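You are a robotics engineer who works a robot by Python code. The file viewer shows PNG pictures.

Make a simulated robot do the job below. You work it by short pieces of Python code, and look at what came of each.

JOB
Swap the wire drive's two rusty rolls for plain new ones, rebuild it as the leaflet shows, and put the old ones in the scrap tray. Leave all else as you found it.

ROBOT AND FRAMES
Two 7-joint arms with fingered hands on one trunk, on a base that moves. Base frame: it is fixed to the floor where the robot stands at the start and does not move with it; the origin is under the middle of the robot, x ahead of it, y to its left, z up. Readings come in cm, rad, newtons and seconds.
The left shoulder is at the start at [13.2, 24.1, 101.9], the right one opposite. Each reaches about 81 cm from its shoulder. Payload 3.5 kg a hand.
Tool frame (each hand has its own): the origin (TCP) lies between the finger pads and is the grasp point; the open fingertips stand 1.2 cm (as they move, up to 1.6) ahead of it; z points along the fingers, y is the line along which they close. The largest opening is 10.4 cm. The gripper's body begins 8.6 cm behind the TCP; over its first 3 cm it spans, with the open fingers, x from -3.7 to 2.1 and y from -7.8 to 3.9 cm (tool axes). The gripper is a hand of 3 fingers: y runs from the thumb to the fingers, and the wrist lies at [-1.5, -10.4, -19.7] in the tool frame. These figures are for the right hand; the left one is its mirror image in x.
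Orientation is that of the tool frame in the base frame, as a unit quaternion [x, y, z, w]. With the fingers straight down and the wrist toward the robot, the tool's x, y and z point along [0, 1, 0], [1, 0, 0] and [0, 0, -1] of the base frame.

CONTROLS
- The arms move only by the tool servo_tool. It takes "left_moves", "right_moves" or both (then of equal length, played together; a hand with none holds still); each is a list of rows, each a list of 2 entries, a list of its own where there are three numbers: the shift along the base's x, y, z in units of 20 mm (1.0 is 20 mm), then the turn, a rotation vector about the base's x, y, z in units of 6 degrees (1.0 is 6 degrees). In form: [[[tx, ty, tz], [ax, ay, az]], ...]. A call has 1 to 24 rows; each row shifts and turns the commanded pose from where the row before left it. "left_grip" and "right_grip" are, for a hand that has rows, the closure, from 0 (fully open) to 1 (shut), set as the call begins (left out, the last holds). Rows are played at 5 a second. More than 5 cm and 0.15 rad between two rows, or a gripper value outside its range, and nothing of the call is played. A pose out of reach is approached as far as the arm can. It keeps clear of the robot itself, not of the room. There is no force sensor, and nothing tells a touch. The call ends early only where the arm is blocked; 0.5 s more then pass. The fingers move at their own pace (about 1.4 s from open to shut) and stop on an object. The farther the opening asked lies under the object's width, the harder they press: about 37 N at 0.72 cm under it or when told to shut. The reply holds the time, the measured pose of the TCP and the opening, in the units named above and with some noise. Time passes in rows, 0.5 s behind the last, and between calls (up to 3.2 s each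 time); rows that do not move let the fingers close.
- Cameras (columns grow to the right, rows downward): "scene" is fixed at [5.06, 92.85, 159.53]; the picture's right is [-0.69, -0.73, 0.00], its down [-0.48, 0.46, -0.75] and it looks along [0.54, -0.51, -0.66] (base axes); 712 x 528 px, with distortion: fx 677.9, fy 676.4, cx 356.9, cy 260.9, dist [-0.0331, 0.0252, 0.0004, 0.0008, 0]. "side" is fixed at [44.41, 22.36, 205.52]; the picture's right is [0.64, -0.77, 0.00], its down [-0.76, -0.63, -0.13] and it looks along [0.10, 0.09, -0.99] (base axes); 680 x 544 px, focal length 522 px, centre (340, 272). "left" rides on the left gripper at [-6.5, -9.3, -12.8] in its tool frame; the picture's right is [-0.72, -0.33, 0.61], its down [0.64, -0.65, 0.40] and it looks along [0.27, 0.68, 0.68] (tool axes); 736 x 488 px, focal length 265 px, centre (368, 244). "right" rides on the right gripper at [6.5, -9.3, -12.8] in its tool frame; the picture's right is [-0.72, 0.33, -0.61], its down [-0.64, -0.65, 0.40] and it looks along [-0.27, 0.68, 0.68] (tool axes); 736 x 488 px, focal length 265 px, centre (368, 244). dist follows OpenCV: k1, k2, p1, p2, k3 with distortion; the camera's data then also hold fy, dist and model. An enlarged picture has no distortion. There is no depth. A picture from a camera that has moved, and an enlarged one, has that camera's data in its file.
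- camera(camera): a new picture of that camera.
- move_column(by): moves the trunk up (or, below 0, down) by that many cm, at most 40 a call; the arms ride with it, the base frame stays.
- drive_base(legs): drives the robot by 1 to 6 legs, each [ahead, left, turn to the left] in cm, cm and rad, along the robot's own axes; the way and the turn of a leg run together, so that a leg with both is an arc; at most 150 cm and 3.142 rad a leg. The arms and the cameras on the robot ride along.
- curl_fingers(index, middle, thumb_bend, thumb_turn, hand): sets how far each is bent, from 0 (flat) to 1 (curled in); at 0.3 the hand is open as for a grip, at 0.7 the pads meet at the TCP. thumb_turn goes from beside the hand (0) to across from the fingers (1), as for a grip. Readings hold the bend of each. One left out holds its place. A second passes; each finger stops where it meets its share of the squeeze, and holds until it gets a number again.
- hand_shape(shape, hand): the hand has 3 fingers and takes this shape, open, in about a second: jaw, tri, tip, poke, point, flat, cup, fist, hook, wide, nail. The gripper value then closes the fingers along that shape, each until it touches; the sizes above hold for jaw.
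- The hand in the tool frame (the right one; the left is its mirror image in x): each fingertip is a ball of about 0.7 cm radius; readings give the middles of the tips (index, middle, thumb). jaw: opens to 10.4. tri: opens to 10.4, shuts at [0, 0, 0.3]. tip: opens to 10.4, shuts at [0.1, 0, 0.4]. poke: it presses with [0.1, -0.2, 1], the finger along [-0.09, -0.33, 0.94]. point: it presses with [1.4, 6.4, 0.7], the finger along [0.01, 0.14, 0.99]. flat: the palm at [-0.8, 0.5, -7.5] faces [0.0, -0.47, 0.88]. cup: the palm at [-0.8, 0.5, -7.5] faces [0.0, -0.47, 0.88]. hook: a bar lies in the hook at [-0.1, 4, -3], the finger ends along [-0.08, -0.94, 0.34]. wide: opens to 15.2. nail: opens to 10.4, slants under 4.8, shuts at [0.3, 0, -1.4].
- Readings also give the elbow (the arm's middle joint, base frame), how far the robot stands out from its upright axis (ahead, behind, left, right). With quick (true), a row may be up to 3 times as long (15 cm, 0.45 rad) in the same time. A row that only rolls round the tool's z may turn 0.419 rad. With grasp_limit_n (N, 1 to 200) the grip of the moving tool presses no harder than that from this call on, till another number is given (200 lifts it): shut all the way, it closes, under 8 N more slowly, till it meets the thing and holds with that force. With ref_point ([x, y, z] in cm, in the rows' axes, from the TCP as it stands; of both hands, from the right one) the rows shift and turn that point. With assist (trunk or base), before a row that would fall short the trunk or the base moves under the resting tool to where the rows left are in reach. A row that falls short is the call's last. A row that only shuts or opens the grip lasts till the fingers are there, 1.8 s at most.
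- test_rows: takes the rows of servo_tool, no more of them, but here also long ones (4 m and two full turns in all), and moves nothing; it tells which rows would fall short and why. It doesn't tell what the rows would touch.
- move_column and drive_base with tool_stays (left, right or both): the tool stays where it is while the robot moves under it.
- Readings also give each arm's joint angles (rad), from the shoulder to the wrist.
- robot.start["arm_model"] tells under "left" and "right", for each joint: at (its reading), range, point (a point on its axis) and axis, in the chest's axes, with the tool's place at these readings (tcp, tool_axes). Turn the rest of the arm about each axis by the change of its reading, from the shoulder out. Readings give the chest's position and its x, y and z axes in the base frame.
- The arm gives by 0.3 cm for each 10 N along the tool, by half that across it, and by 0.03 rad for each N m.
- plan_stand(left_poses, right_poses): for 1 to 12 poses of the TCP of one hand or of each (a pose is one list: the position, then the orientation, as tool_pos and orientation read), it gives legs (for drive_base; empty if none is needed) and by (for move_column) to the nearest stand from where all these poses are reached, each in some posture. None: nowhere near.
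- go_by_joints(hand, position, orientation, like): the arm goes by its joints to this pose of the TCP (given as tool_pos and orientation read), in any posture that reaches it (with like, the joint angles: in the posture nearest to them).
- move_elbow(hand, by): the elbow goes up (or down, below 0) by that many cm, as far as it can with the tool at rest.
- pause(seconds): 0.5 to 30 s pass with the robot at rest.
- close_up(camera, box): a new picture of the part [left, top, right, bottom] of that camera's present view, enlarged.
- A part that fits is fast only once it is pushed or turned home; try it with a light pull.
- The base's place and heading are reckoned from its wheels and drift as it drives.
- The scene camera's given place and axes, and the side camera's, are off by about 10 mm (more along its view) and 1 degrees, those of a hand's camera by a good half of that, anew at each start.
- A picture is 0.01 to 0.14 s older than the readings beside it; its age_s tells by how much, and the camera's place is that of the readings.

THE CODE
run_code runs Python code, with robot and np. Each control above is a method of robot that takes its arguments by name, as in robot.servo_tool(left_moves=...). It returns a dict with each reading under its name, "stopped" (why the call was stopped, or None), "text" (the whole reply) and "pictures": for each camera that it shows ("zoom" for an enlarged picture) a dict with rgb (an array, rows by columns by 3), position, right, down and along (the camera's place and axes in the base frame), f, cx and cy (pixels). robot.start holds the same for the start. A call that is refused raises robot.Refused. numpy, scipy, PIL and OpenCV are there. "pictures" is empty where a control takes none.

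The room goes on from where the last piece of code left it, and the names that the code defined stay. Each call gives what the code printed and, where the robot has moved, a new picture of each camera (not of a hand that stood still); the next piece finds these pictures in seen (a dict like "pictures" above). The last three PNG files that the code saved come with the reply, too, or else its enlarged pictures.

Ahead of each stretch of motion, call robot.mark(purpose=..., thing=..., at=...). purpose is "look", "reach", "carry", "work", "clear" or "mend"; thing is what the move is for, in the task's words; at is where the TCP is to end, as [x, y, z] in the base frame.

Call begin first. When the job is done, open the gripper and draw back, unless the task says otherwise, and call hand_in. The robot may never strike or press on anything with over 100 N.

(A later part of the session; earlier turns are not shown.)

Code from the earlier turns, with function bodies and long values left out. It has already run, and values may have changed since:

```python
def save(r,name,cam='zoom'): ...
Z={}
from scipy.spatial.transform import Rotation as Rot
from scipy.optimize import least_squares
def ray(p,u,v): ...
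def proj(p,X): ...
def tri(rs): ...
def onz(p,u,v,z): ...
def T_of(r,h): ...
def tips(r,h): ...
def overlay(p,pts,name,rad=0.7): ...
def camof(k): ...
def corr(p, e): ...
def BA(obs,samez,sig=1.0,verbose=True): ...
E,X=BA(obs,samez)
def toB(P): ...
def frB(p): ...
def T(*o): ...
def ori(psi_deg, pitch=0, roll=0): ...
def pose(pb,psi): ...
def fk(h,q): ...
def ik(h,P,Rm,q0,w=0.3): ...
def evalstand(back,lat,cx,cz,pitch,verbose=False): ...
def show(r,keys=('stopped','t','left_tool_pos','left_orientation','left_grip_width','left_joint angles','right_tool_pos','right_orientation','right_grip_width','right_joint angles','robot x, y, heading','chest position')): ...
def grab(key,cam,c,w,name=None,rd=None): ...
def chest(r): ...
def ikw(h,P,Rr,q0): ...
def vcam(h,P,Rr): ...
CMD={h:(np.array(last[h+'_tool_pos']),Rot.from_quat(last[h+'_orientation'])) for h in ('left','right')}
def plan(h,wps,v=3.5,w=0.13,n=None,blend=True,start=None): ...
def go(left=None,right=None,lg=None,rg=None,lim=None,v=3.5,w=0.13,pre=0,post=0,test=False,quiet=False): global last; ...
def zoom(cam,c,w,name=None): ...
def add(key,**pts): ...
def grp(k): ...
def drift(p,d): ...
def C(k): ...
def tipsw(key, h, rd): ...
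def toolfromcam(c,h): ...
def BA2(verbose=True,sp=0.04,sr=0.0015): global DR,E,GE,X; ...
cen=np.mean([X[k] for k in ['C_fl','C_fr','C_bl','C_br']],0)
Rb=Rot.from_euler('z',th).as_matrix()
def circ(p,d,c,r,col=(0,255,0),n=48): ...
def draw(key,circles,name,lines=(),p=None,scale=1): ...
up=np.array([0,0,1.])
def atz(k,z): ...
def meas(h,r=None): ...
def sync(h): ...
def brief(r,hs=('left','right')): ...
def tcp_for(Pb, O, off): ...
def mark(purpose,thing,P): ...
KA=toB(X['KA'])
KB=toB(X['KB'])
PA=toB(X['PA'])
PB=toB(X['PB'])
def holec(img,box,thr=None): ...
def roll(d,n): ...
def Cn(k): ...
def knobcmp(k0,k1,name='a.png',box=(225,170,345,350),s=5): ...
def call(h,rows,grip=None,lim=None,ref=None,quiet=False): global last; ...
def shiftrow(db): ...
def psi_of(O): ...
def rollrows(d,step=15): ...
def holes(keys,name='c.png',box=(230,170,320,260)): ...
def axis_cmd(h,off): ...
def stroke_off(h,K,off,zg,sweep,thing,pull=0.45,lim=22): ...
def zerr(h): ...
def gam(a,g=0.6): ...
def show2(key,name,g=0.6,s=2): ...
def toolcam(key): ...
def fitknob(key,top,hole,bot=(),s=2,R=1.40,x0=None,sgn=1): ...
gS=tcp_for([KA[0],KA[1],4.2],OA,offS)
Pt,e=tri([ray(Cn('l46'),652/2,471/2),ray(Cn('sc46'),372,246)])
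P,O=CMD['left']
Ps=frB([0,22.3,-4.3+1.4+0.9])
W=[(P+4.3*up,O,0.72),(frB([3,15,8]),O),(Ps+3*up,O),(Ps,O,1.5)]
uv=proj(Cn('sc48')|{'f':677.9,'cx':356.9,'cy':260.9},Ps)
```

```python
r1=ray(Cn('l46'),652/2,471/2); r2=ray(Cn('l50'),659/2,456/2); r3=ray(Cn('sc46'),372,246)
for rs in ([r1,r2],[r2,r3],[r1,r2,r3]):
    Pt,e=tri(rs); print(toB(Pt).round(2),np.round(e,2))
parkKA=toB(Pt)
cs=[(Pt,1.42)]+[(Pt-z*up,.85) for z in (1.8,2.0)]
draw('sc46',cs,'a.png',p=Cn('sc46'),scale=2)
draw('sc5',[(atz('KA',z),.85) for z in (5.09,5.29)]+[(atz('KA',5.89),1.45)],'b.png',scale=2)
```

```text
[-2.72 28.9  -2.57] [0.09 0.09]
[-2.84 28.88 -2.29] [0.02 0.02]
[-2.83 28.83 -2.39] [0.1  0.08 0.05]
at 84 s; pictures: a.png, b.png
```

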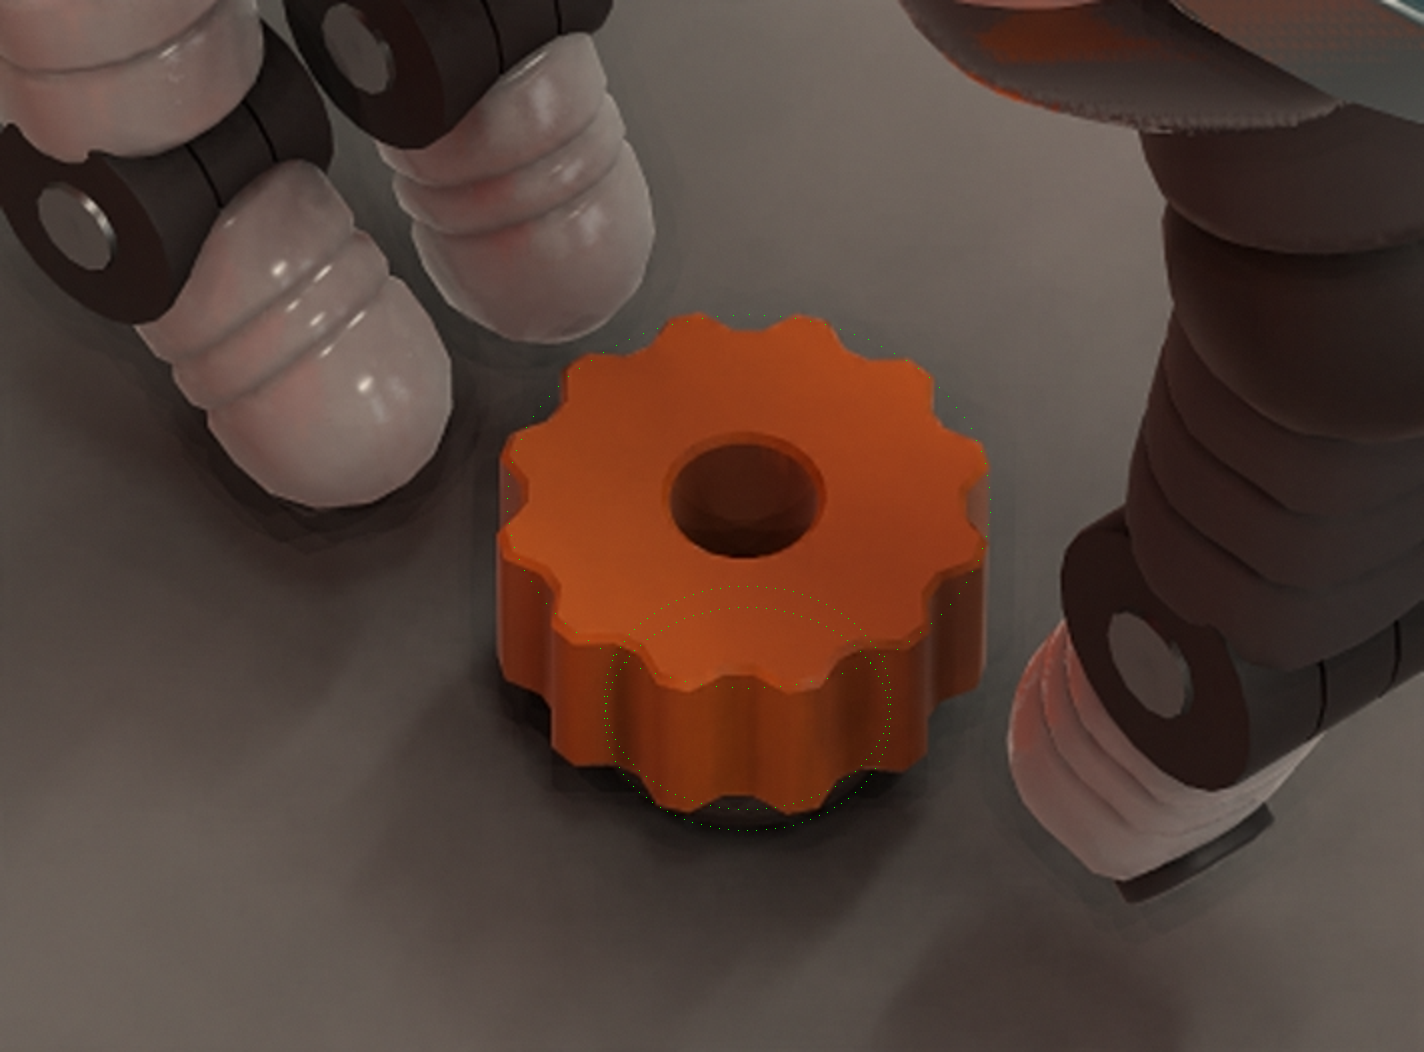

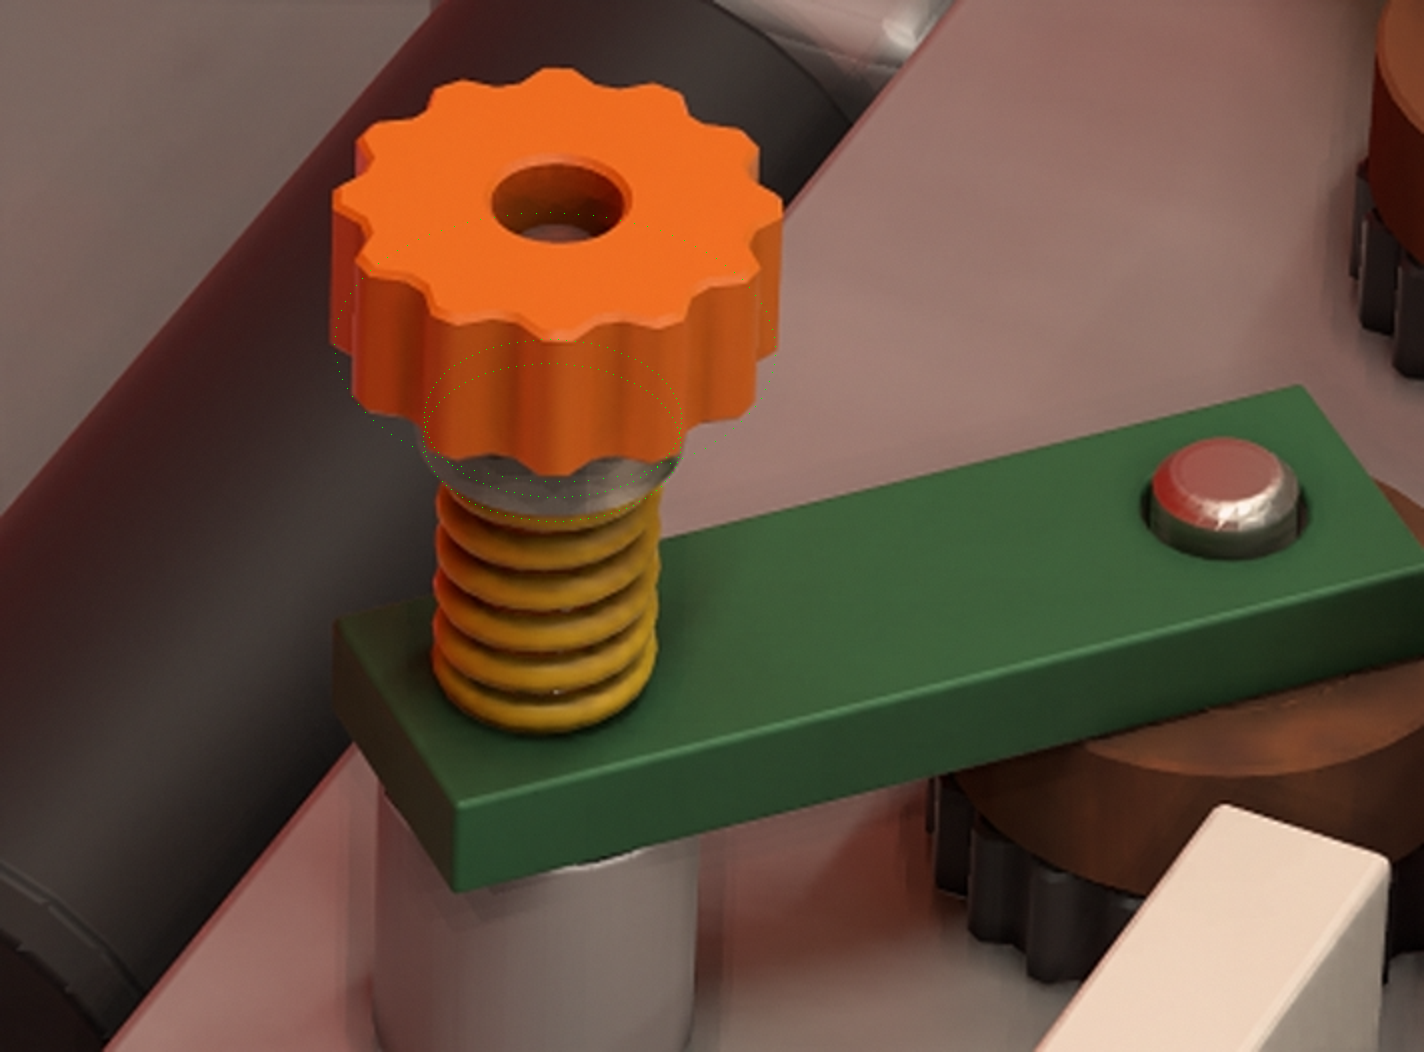

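```python
ZB=-4.35
P,O=CMD['left']
mark('carry','left spring',P-0.98*up)
r=go(left=[(P-0.7*up,O,0.35),(P-0.98*up,O,0.15)])
grab('sc50','scene',uv,60,'a.png')
mark('clear','left spring',P+3*up)
r=go(left=[],lg=0.66,post=1)
grab('l52','left',(365,295),123); show2('l52','b.png')
grab('sc51','scene',uv,60,'c.png')
```

```text
left t 85.3 B [ 0.03 22.31 -2.93] err [0.03 0.01 0.05] rd [-0.09 -0.04 -0.01] deg [-0.31 -0.4   0.19] w 0.61 tips [[-0.59, 0.75, 0.44], [1.11, 0.91, 0.49], [0.01, -1.43, 0.32]] q [ 1.7   1.09 -2.14  1.79  1.4  -0.37  0.06]
left t 86.8 B [ 0.07 22.27 -3.  ] err [ 0.07 -0.03 -0.02] rd [-0.16  0.03 -0.19] deg [-0.31 -0.23  0.15] w 3.54 tips [[-0.53, 2.4, 0.47], [1.06, 2.57, 0.44], [0.0, -2.62, 0.28]] q [ 1.7   1.09 -2.14  1.79  1.4  -0.37  0.06]
at 87 s; pictures: scene, left, side, a.png, b.png, c.png
```

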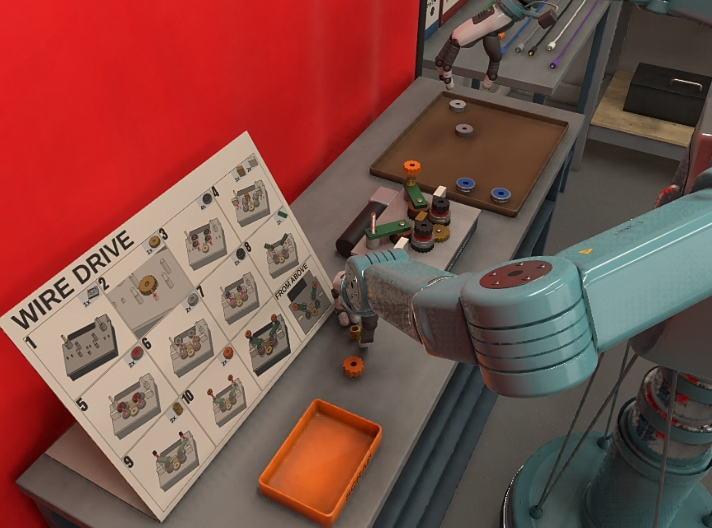

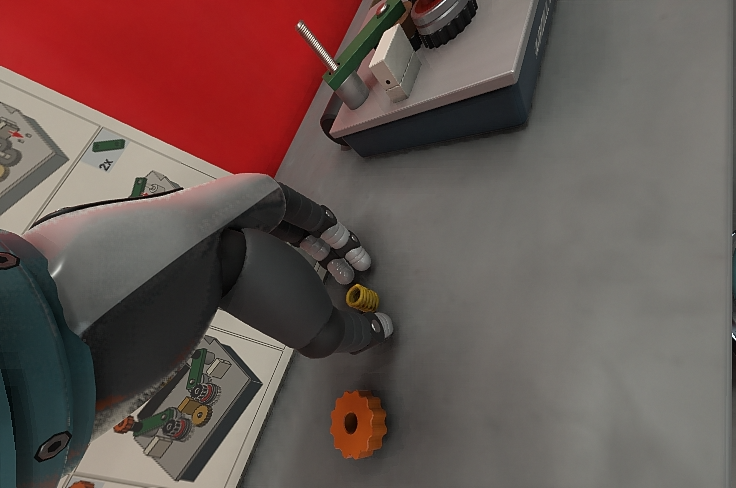

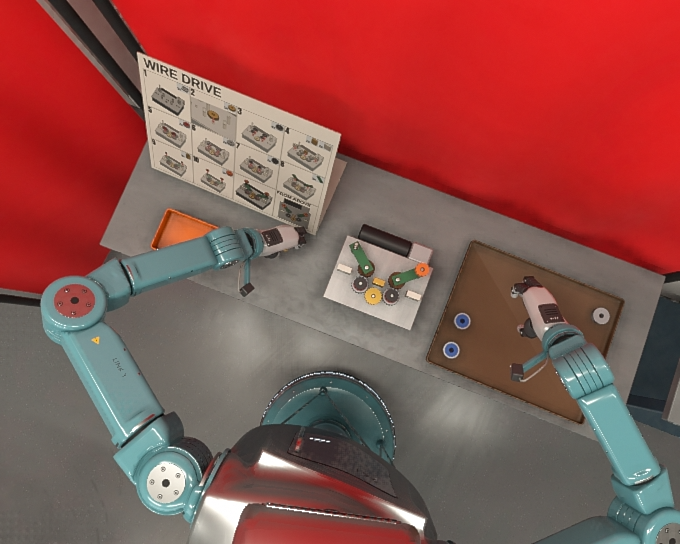

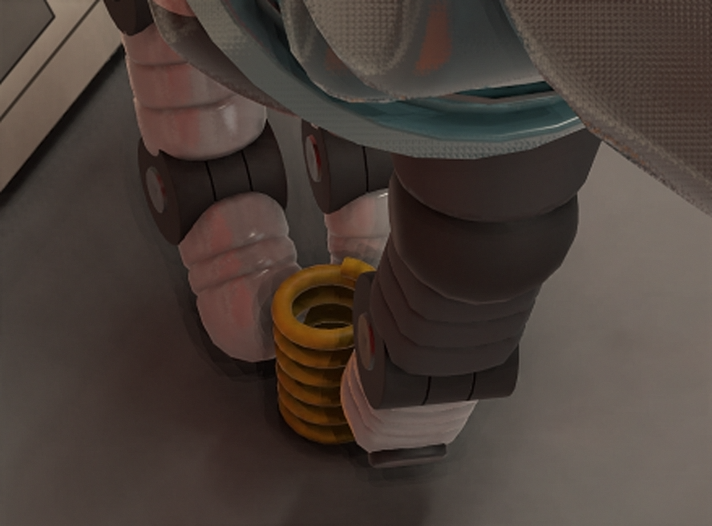

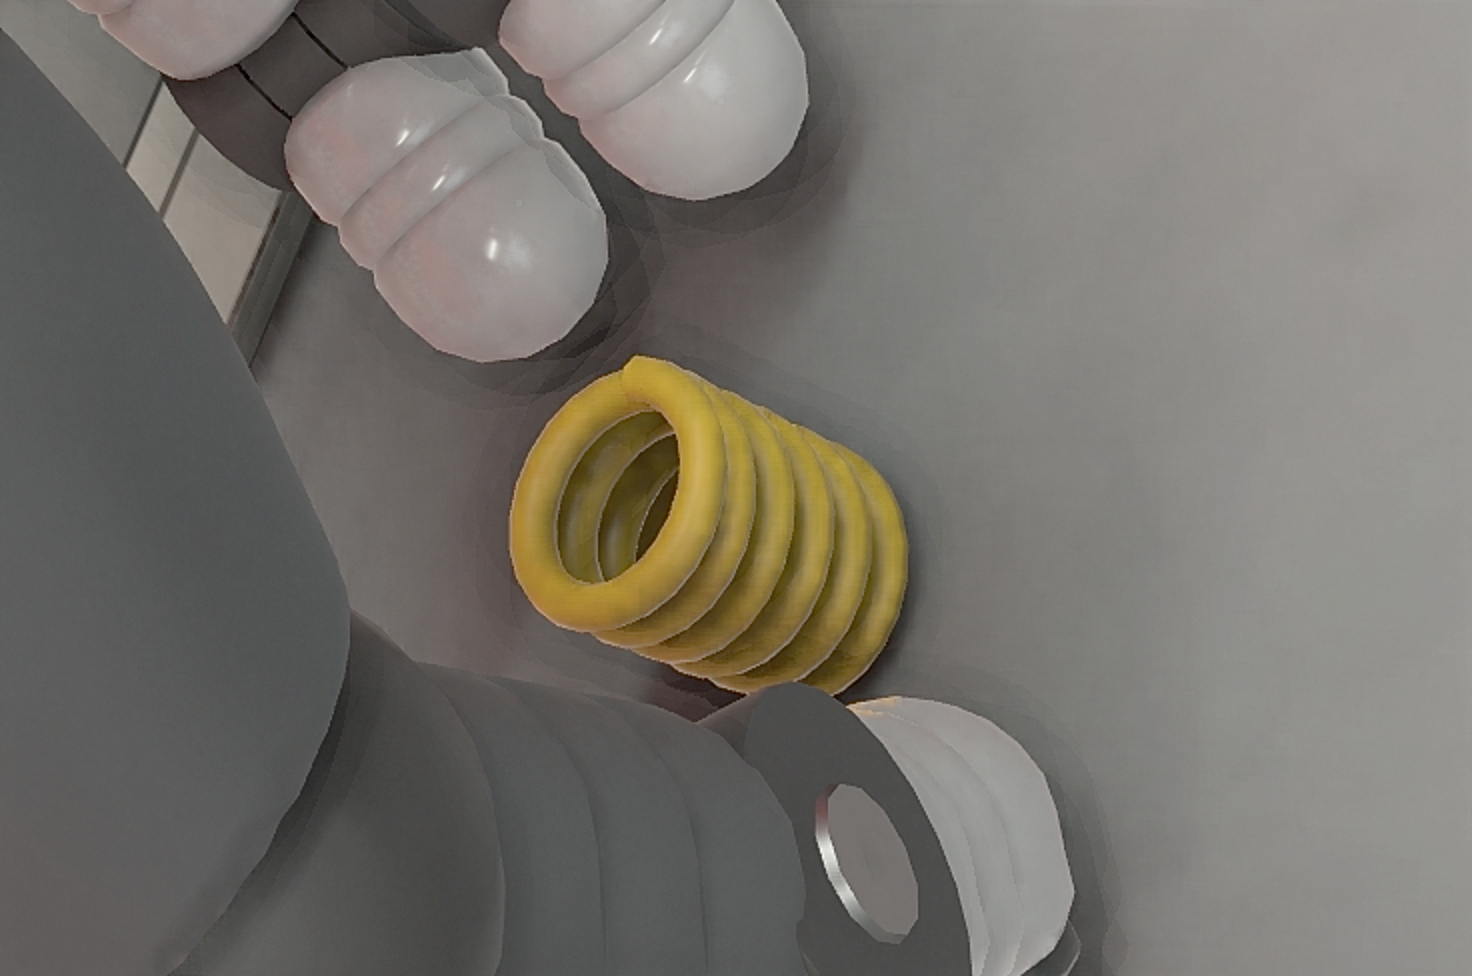

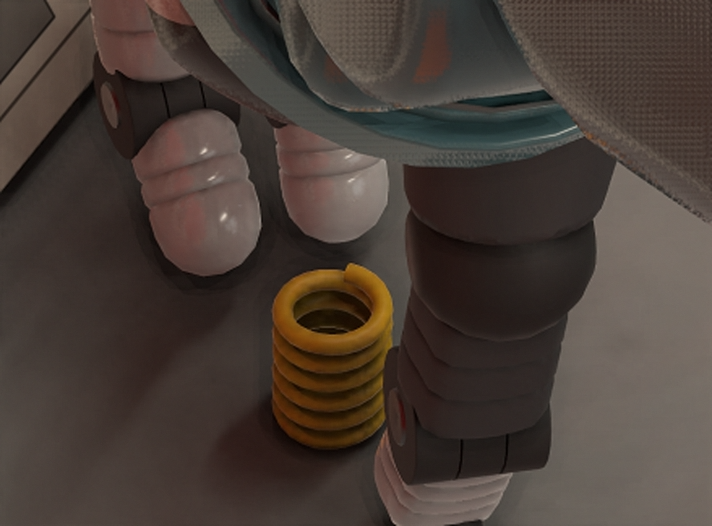

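```python
relSA=CMD['left']; relSA_m=meas('left')
Pt,e=tri([ray(Cn('l52'),618/2,497/2),ray(Cn('sc51'),333,309)]); parkSA=toB(Pt); print('spring top',parkSA.round(2),np.round(e,2),'in tool',relSA_m[1].inv().apply(Pt-relSA_m[0]).round(2))
def intool(key,rdkey,u,v,x):
    p,R=toolfromcam(Z[rdkey],'left'); o,d=ray(Cn(key),u,v); o=R.T@(o-p); d=R.T@d
    return (o+d*(x-o[0])/d[0]).round(2)
# opening 4.0 (l46, sc46, l47, sc47)
print('middle DIP +x face',[intool('sc46','l46',37,112,x) for x in (1.9,2.1,2.3)])
print('index DIP +x face',[intool('sc46','l46',178,23,x) for x in (-0.3,0,0.3)])
print('thumb IP +x face',[intool('sc46','l46',574,333,x) for x in (0.5,0.7,0.9)])
print('thumb IP -x face',[intool('l47','l47',677/2,702/2,x) for x in (-1.2,-1.0,-0.8)])
print('index DIP -x face',[intool('l47','l47',497/2,14/2,x) for x in (-2.0,-1.8,-1.6)])
print('thumb nail',[intool('l47','l47',800/2,755/2,x) for x in (-0.6,-0.4)])
print('middle PIP +x',[intool('sc51','l52',108,101,x) for x in (1.9,2.1,2.3)])
grab('sc52','scene',(352,315),80,'a.png')
```

```text
spring top [ 0.11 22.72 -2.5 ] [0.01 0.01] in tool [ 0.37 -0.26 -0.5 ]
middle DIP +x face [array([ 1.9 ,  4.1 , -0.79]), array([ 2.1 ,  3.9 , -1.11]), array([ 2.3 ,  3.7 , -1.44])]
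index DIP +x face [array([-0.3 ,  3.87, -0.71]), array([ 0.  ,  3.58, -1.17]), array([ 0.3 ,  3.3 , -1.64])]
thumb IP +x face [array([ 0.5 , -3.09, -1.32]), array([ 0.7 , -3.25, -1.63]), array([ 0.9 , -3.42, -1.94])]
thumb IP -x face [array([-1.2 , -4.04, -2.36]), array([-1.  , -3.84, -1.99]), array([-0.8 , -3.64, -1.62])]
index DIP -x face [array([-2.  ,  2.19, -2.27]), array([-1.8 ,  2.68, -1.84]), array([-1.6 ,  3.17, -1.4 ])]
thumb nail [array([-0.6 , -3.58,  0.27]), array([-0.4 , -3.38,  0.69])]
middle PIP +x [array([ 1.9 ,  3.58, -1.08]), array([ 2.1 ,  3.02, -1.68]), array([ 2.3 ,  2.47, -2.29])]
at 87 s; pictures: a.png
```

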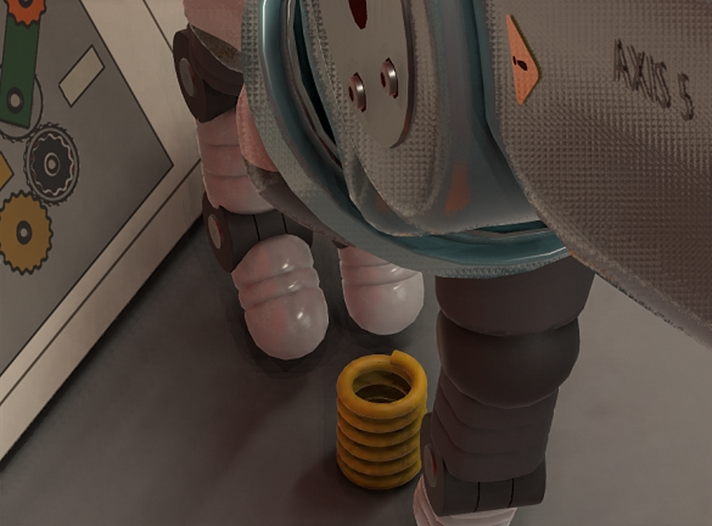

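```python
def fingerpts(h,open_y=2.8):
    s=1 if h=='left' else -1; d=open_y-2.72
    ch=[[(-0.59,2.72+d,0.4),(-0.85,3.5+d*.85,-1.25),(-1.2,3.6+d*.5,-3.8)],[(1.1,2.72+d,0.42),(1.4,3.65+d*.85,-1.3),(1.6,3.8+d*.5,-3.8)],[(-0.05,-2.75-d,0.25),(-0.05,-3.55-d*.85,-1.55),(-0.1,-3.9-d*.5,-4)]]
    out=[]
    for c in ch:
        c=np.array(c)*[s,1,1]
        out.append(np.vstack([c[0]+(c[1]-c[0])*t for t in np.linspace(0,1,7)]+[c[1]+(c[2]-c[1])*t for t in np.linspace(0,1,5)]))
    return out
def dcyl(P,c,r,top):
    dr=np.maximum(np.hypot(P[:,0]-c[0],P[:,1]-c[1])-r,0); dz=np.maximum(P[:,2]-top,0); return np.hypot(dr,dz)
def dbox(P,c,hx,hy,top):
    return np.linalg.norm(np.maximum(np.c_[np.abs(P[:,0]-c[0])-hx,np.abs(P[:,1]-c[1])-hy,P[:,2]-top],0),axis=1)
def clear(h,Pb,psi,oy=2.8,skip=()):
    O=ori(psi); off=np.array([0.25 if h=='left' else -0.25,0,0.35]); tcp=tcp_for(Pb,O,off); res={}
    for nm,F in zip(('idx','mid','thb'),fingerpts(h,oy)):
        P=toB(tcp+O.apply(F)); D={}
        for s,t in ((1,'A'),(-1,'B')):
            D['white'+t]=dbox(P,(-0.28,s*8.0),0.63,1.52,3.05); D['spacer'+t]=dcyl(P,(4.88,s*7.36),1.05,2.3); D['stud'+t]=dcyl(P,(4.88,s*7.36),0.45,6.65)
            D['groove'+t]=dcyl(P,(-2.19,s*3.58),1.9,2.3); D['bknob'+t]=dcyl(P,(-2.19,s*3.58),1.45,4.3); D['roll'+t]=dcyl(P,(1.6,s*3.58),1.84,2.3)
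        D['brass']=dbox(P,(-0.27,0.03),0.61,1.18,3.1)
        k=min((k for k in D if k not in skip),key=lambda k:D[k].min()); res[nm]=(k,round(float(D[k].min()-0.68),2))
    return res
for nm,Pb,skip in (('A',[1.6,3.6,1.8],('rollA',)),('B',[1.6,-3.57,1.8],('rollB','rollA'))):
    for psi in (-95,-90,-86,-82,-78,-74,-70):
        print(nm,psi,clear('left',Pb,psi,skip=skip))
for psi in (74,78,82,86,90):
    print('right at A',psi,clear('right',[1.6,3.6,1.8],psi,skip=('rollA','rollB')))
    print('right at B',psi,clear('right',[1.6,-3.57,1.8],psi,skip=('rollB',)))
```

```text
A -95 {'idx': ('brass', -0.68), 'mid': ('brass', 1.18), 'thb': ('whiteA', 0.52)}
A -90 {'idx': ('brass', -0.48), 'mid': ('brass', 1.43), 'thb': ('whiteA', 0.27)}
A -86 {'idx': ('brass', -0.23), 'mid': ('rollB', 1.59), 'thb': ('whiteA', 0.04)}
A -82 {'idx': ('brass', 0.01), 'mid': ('rollB', 1.76), 'thb': ('whiteA', -0.19)}
A -78 {'idx': ('brass', 0.26), 'mid': ('rollB', 1.95), 'thb': ('whiteA', -0.42)}
A -74 {'idx': ('brass', 0.51), 'mid': ('rollB', 2.16), 'thb': ('whiteA', -0.62)}
A -70 {'idx': ('brass', 0.75), 'mid': ('brass', 2.34), 'thb': ('whiteA', -0.68)}
B -95 {'idx': ('whiteB', -0.68), 'mid': ('spacerB', 0.9), 'thb': ('brass', 0.53)}
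B -90 {'idx': ('whiteB', -0.47), 'mid': ('spacerB', 0.64), 'thb': ('brass', 0.28)}
B -86 {'idx': ('whiteB', -0.24), 'mid': ('spacerB', 0.45), 'thb': ('brass', 0.05)}
B -82 {'idx': ('whiteB', 0.01), 'mid': ('spacerB', 0.28), 'thb': ('brass', -0.18)}
B -78 {'idx': ('whiteB', 0.25), 'mid': ('studB', 0.07), 'thb': ('brass', -0.41)}
B -74 {'idx': ('whiteB', 0.5), 'mid': ('studB', -0.09), 'thb': ('brass', -0.63)}
B -70 {'idx': ('whiteB', 0.74), 'mid': ('studB', -0.18), 'thb': ('brass', -0.68)}
right at A 74 {'idx': ('whiteA', 0.5), 'mid': ('studA', -0.11), 'thb': ('brass', -0.63)}
right at B 74 {'idx': ('brass', 0.51), 'mid': ('rollA', 2.13), 'thb': ('whiteB', -0.62)}
right at A 78 {'idx': ('whiteA', 0.25), 'mid': ('studA', 0.07), 'thb': ('brass', -0.41)}
right at B 78 {'idx': ('brass', 0.26), 'mid': ('rollA', 1.92), 'thb': ('whiteB', -0.42)}
right at A 82 {'idx': ('whiteA', 0.01), 'mid': ('spacerA', 0.27), 'thb': ('brass', -0.18)}
right at B 82 {'idx': ('brass', 0.01), 'mid': ('rollA', 1.73), 'thb': ('whiteB', -0.19)}
right at A 86 {'idx': ('whiteA', -0.24), 'mid': ('spacerA', 0.44), 'thb': ('brass', 0.05)}
right at B 86 {'idx': ('brass', -0.23), 'mid': ('rollA', 1.56), 'thb': ('whiteB', 0.04)}
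right at A 90 {'idx': ('whiteA', -0.47), 'mid': ('spacerA', 0.64), 'thb': ('brass', 0.28)}
right at B 90 {'idx': ('brass', -0.48), 'mid': ('rollA', 1.42), 'thb': ('whiteB', 0.27)}
at 87 s; pictures: none, as the robot has not moved
```

```python
def clear(h,Pb,psi,ox=0.25,oy=2.8,skip=(),cy=0):
    O=ori(psi); off=np.array([ox if h=='left' else -ox,cy,0.35]); tcp=tcp_for(Pb,O,off); res={}
    for nm,F in zip(('idx','mid','thb'),fingerpts(h,oy)):
        P=toB(tcp+O.apply(F)); D={}
        for s,t in ((1,'A'),(-1,'B')):
            D['white'+t]=dbox(P,(-0.28,s*8.0),0.63,1.52,3.05); D['spacer'+t]=dcyl(P,(4.88,s*7.36),1.05,2.3); D['stud'+t]=dcyl(P,(4.88,s*7.36),0.45,6.65)
            D['groove'+t]=dcyl(P,(-2.19,s*3.58),1.9,2.3); D['bknob'+t]=dcyl(P,(-2.19,s*3.58),1.45,4.3); D['roll'+t]=dcyl(P,(1.6,s*3.58),1.84,2.3)
        D['brass']=dbox(P,(-0.27,0.03),0.61,1.18,3.1)
        k=min((k for k in D if k not in skip),key=lambda k:D[k].min()); res[nm]=(k,round(float(D[k].min()-0.68),2))
    return res
for ox in (0,-0.15):
  for nm,Pb,skip in (('A',[1.6,3.6,1.8],('rollA',)),('B',[1.6,-3.57,1.8],('rollB','rollA'))):
    for psi in (-87,-84,-81):
        print(ox,nm,psi,clear('left',Pb,psi,ox,skip=skip))
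# guide corners again, from the closer views
print(toB(onz(Cn('l47'),1103/2,502/2,cen[2]+3.05)).round(2),toB(onz(Cn('l47'),997/2,885/2,cen[2]+3.05)).round(2),toB(onz(Cn('l47'),1246/2,537/2,cen[2]+3.05)).round(2))
for uv_ in [(278,285),(341,307),(331,339),(266,316),(63,202),(141,233),(131,262),(52,232),(477,363),(559,394),(549,423),(467,392)]:
    print(toB(onz(C('sd1'),*uv_,cen[2]+3.08)).round(2),end=' ')
```

```text
0 A -87 {'idx': ('brass', -0.05), 'mid': ('rollB', 1.64), 'thb': ('whiteA', 0.35)}
0 A -84 {'idx': ('brass', 0.14), 'mid': ('rollB', 1.78), 'thb': ('whiteA', 0.17)}
0 A -81 {'idx': ('brass', 0.32), 'mid': ('rollB', 1.93), 'thb': ('whiteA', -0.0)}
0 B -87 {'idx': ('whiteB', -0.05), 'mid': ('spacerB', 0.27), 'thb': ('brass', 0.35)}
0 B -84 {'idx': ('whiteB', 0.13), 'mid': ('spacerB', 0.15), 'thb': ('brass', 0.18)}
0 B -81 {'idx': ('whiteB', 0.31), 'mid': ('studB', -0.0), 'thb': ('brass', 0.01)}
-0.15 A -87 {'idx': ('brass', 0.1), 'mid': ('rollB', 1.71), 'thb': ('whiteA', 0.5)}
-0.15 A -84 {'idx': ('brass', 0.29), 'mid': ('rollB', 1.86), 'thb': ('whiteA', 0.32)}
-0.15 A -81 {'idx': ('brass', 0.47), 'mid': ('rollB', 2.02), 'thb': ('whiteA', 0.15)}
-0.15 B -87 {'idx': ('whiteB', 0.1), 'mid': ('spacerB', 0.14), 'thb': ('brass', 0.5)}
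-0.15 B -84 {'idx': ('whiteB', 0.28), 'mid': ('studB', 0.02), 'thb': ('brass', 0.33)}
-0.15 B -81 {'idx': ('whiteB', 0.46), 'mid': ('studB', -0.14), 'thb': ('brass', 0.15)}
[0.41 6.42 3.05] [0.38 9.41 3.05] [-0.78  6.41  3.05]
[0.31 1.24 3.08] [ 0.39 -1.13  3.08] [-0.81 -1.21  3.08] [-0.88  1.24  3.08] [0.3  9.49 3.08] [0.28 6.48 3.08] [-0.83  6.43  3.08] [-0.85  9.46  3.08] [ 0.28 -6.35  3.08] [ 0.3  -9.46  3.08] [-0.79 -9.48  3.08] [-0.82 -6.38  3.08]
at 87 s; pictures: none, as the robot has not moved
```

```python
uA=(KA-PA)[:2]; LA=np.linalg.norm(uA); uA/=LA; uB=(KB-PB)[:2]; LB=np.linalg.norm(uB); uB/=LB
psiA=np.degrees(np.arctan2(uA[1],uA[0]))-90; psiB=np.degrees(np.arctan2(uB[1],uB[0]))+90; print(LA,LB,psiA,psiB)
OA=ori(psiA); OB=ori(psiB)
gA=frB([*(PA[:2]+4.5*uA),3.0])
P,O=CMD['left']
W=[(P+3*up,O,1.5),(frB([2,16,8]),O),(gA+6*up,OA),(gA,OA,1.3)]
mark('reach','left green arm',gA)
r=go(left=W)
grab('l53','left',(385,290),200)
draw('l53',[(atz('KA',6.65),.3),(X['PA'],.35)],'a.png',p=Cn('l53'),scale=2)
grab('sc53','scene',(385,225),119,'b.png')
```

```text
4.997609462188262 4.998215268360504 -40.936463850247236 40.80565605423944
left t 89.8 B [4.49 7.06 3.01] err [-0.06  0.06  0.01] rd [-0.23  0.11 -0.15] deg [-0.33 -0.3   0.26] w 3.54 tips [[-0.53, 2.4, 0.47], [1.06, 2.57, 0.44], [0.0, -2.62, 0.28]] q [ 1.76  0.69 -2.02  1.75  1.18 -0.57  0.6 ]
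at 90 s; pictures: scene, left, side, a.png, b.png
```

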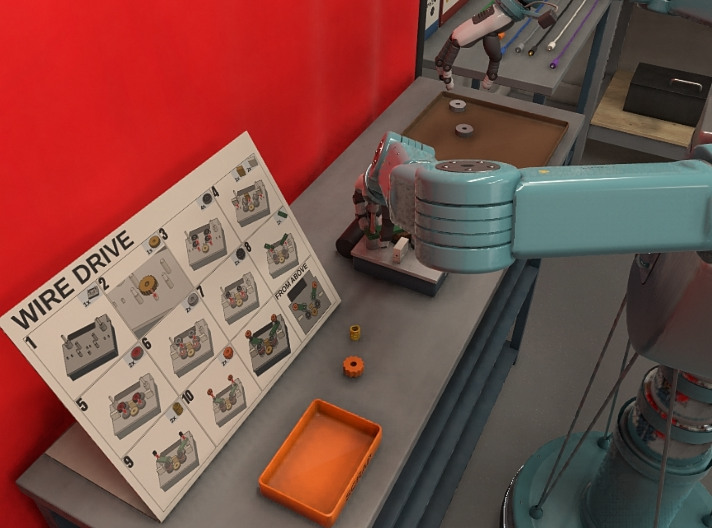

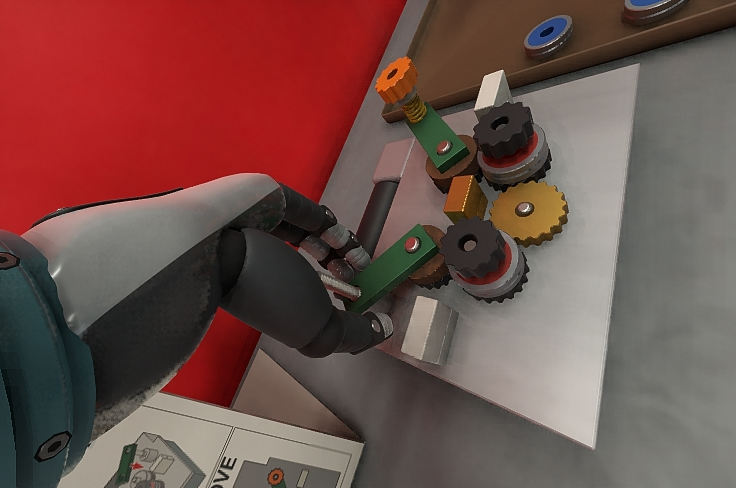

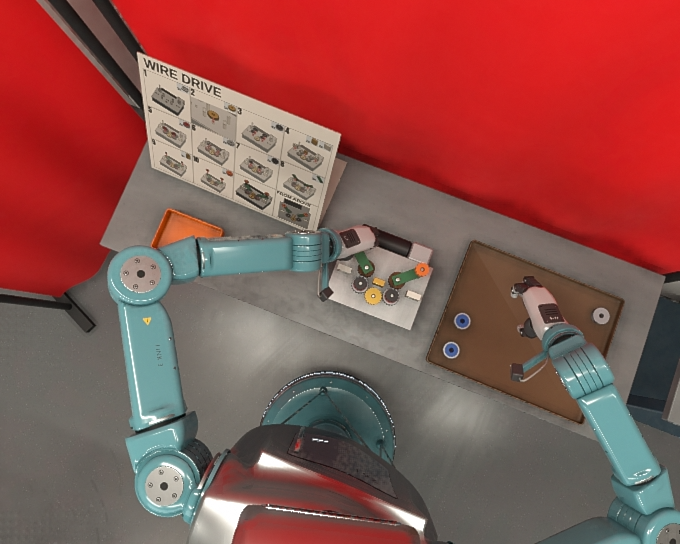

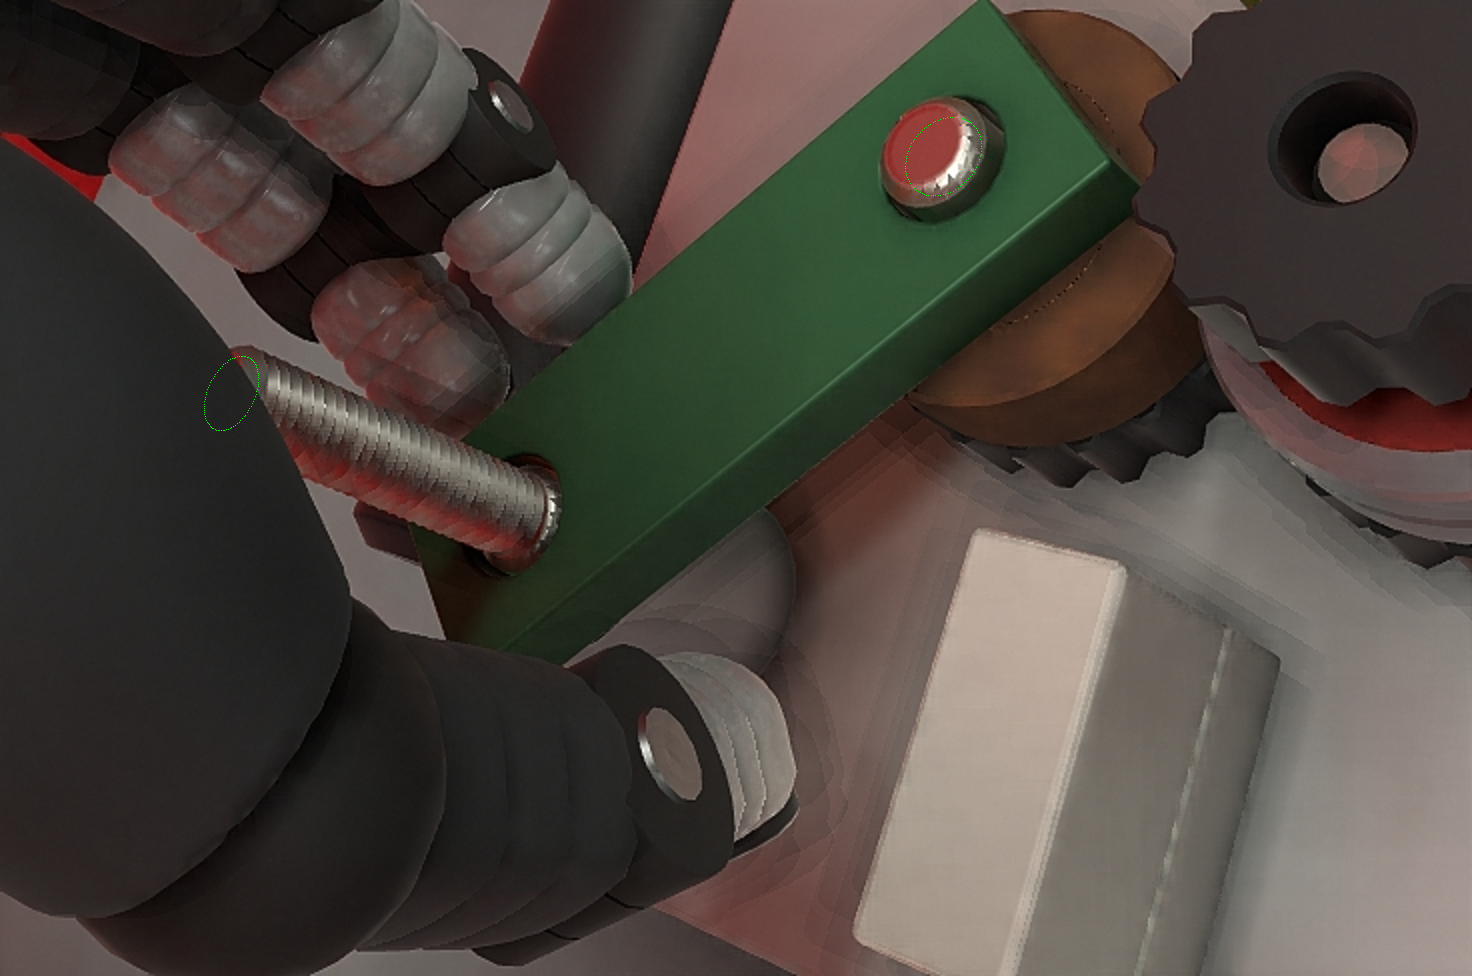

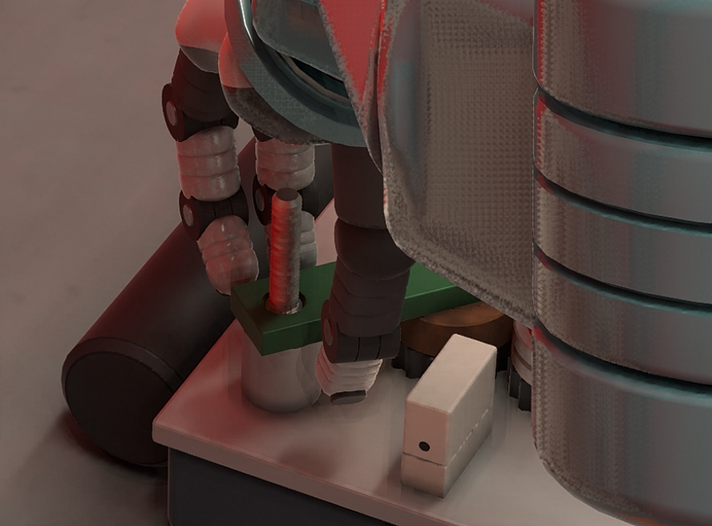

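```python
X['SA']=atz('KA',6.67); X['SB']=atz('KB',6.67)
def pnp(h,ms,sig=0.7,verbose=True,sp=0.12,sr=0.003):
    """ms: list of (key, name or world point, (u,v)[,scale]); all from the same hand pose. returns true tool pose"""
    p0,R0_=toolfromcam(Z[ms[0][0]],h)
    def cam(key,x):
        c=toolcam(key); R=Rot.from_rotvec(x[3:]).as_matrix()@R0_; q=dict(c)
        q['position']=p0+x[:3]+R@c['position']
        for a in('right','down','along'): q[a]=R@c[a]
        return q
    def res(x):
        r=[]
        for m in ms:
            W=X[m[1]] if isinstance(m[1],str) else m[1]; s=m[3] if len(m)>3 else 1
            r+=list((proj(cam(m[0],x),W)-((np.array(m[2])+.5)/s-.5))/sig)
        return np.r_[r,x[:3]/sp,x[3:]/sr]
    s=least_squares(res,np.zeros(6)); x=s.x; sd=np.sqrt(np.diag(np.linalg.inv(s.jac.T@s.jac)))
    P=p0+x[:3]; O=Rot.from_rotvec(x[3:])*Rot.from_matrix(R0_)
    if verbose: print('pnp',toB(P).round(2),'shift',(x[:3]@Rb).round(2),np.degrees(x[3:]@Rb).round(2),'sd',sd[:3].round(2),'res',(s.fun[:-6]*sig).round(1),'vs cmd',((P-CMD[h][0])@Rb).round(2),(np.degrees((O*CMD[h][1].inv()).as_rotvec())@Rb).round(2))
    return P,O,(lambda key: cam(key,x))
grab('l54','left',(470,180),260); show2('l54','a.png',0.8)
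```

```text
at 90 s; pictures: a.png
```

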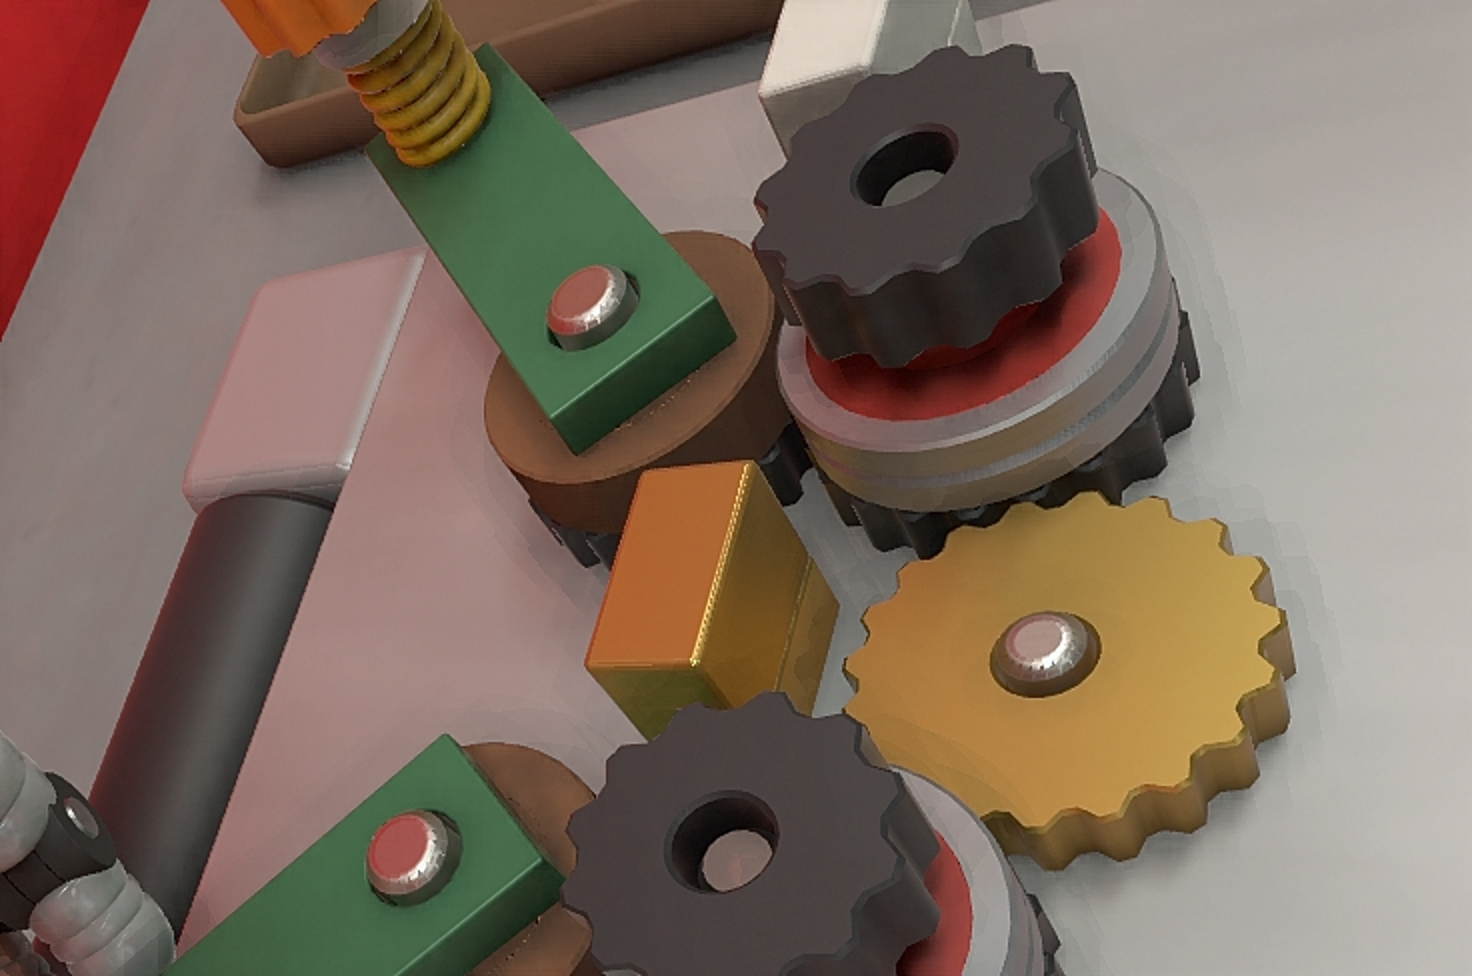

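```python
Pp,Op,cm=pnp('left',[('l54','PA',(398,846),2),('l54','PB',(581,293),2),('l54','BA',(722,842),2),('l54','BB',(904,166),2),('l54','G',(1035,638),2)])
print(Op.inv().apply(atz('KA',3.08)-Pp).round(2),Op.inv().apply(atz('PA',3.08)-Pp).round(2))
```

```text
pnp [4.35 7.11 2.93] shift [-0.14  0.05 -0.08] [ 0.17  0.37 -0.17] sd [0.02 0.01 0.03] res [ 1.5  0.3  0.1  0.4 -1.6 -1.1 -0.6 -1.1  1.1  1.8] vs cmd [-0.2   0.11 -0.07] [-0.16  0.07  0.09]
[ 0.54  0.23 -0.15] [-4.45  0.22 -0.14]
at 90 s; pictures: none, as the robot has not moved
```

```python
CMD['left']=(Pp,Op)
mark('reach','left green arm',gA)
r=go(left=[(gA,OA)],lg=1.0,lim=14,post=2)
grab('l55','left',(395,275),160); show2('l55','a.png',0.7)
grab('sc55','scene',(380,228),80,'b.png')
```

```text
left t 90.8 B [4.87 6.84 3.07] err [ 0.32 -0.16  0.07] rd [ 0.09 -0.1   0.07] deg [-0.36 -0.31  0.05] w 1.84 tips [[-0.6, 1.66, 0.41], [1.18, 1.63, 0.4], [0.01, -1.91, 0.36]] q [ 1.76  0.68 -2.02  1.74  1.19 -0.57  0.59]
at 91 s; pictures: scene, left, side, a.png, b.png
```

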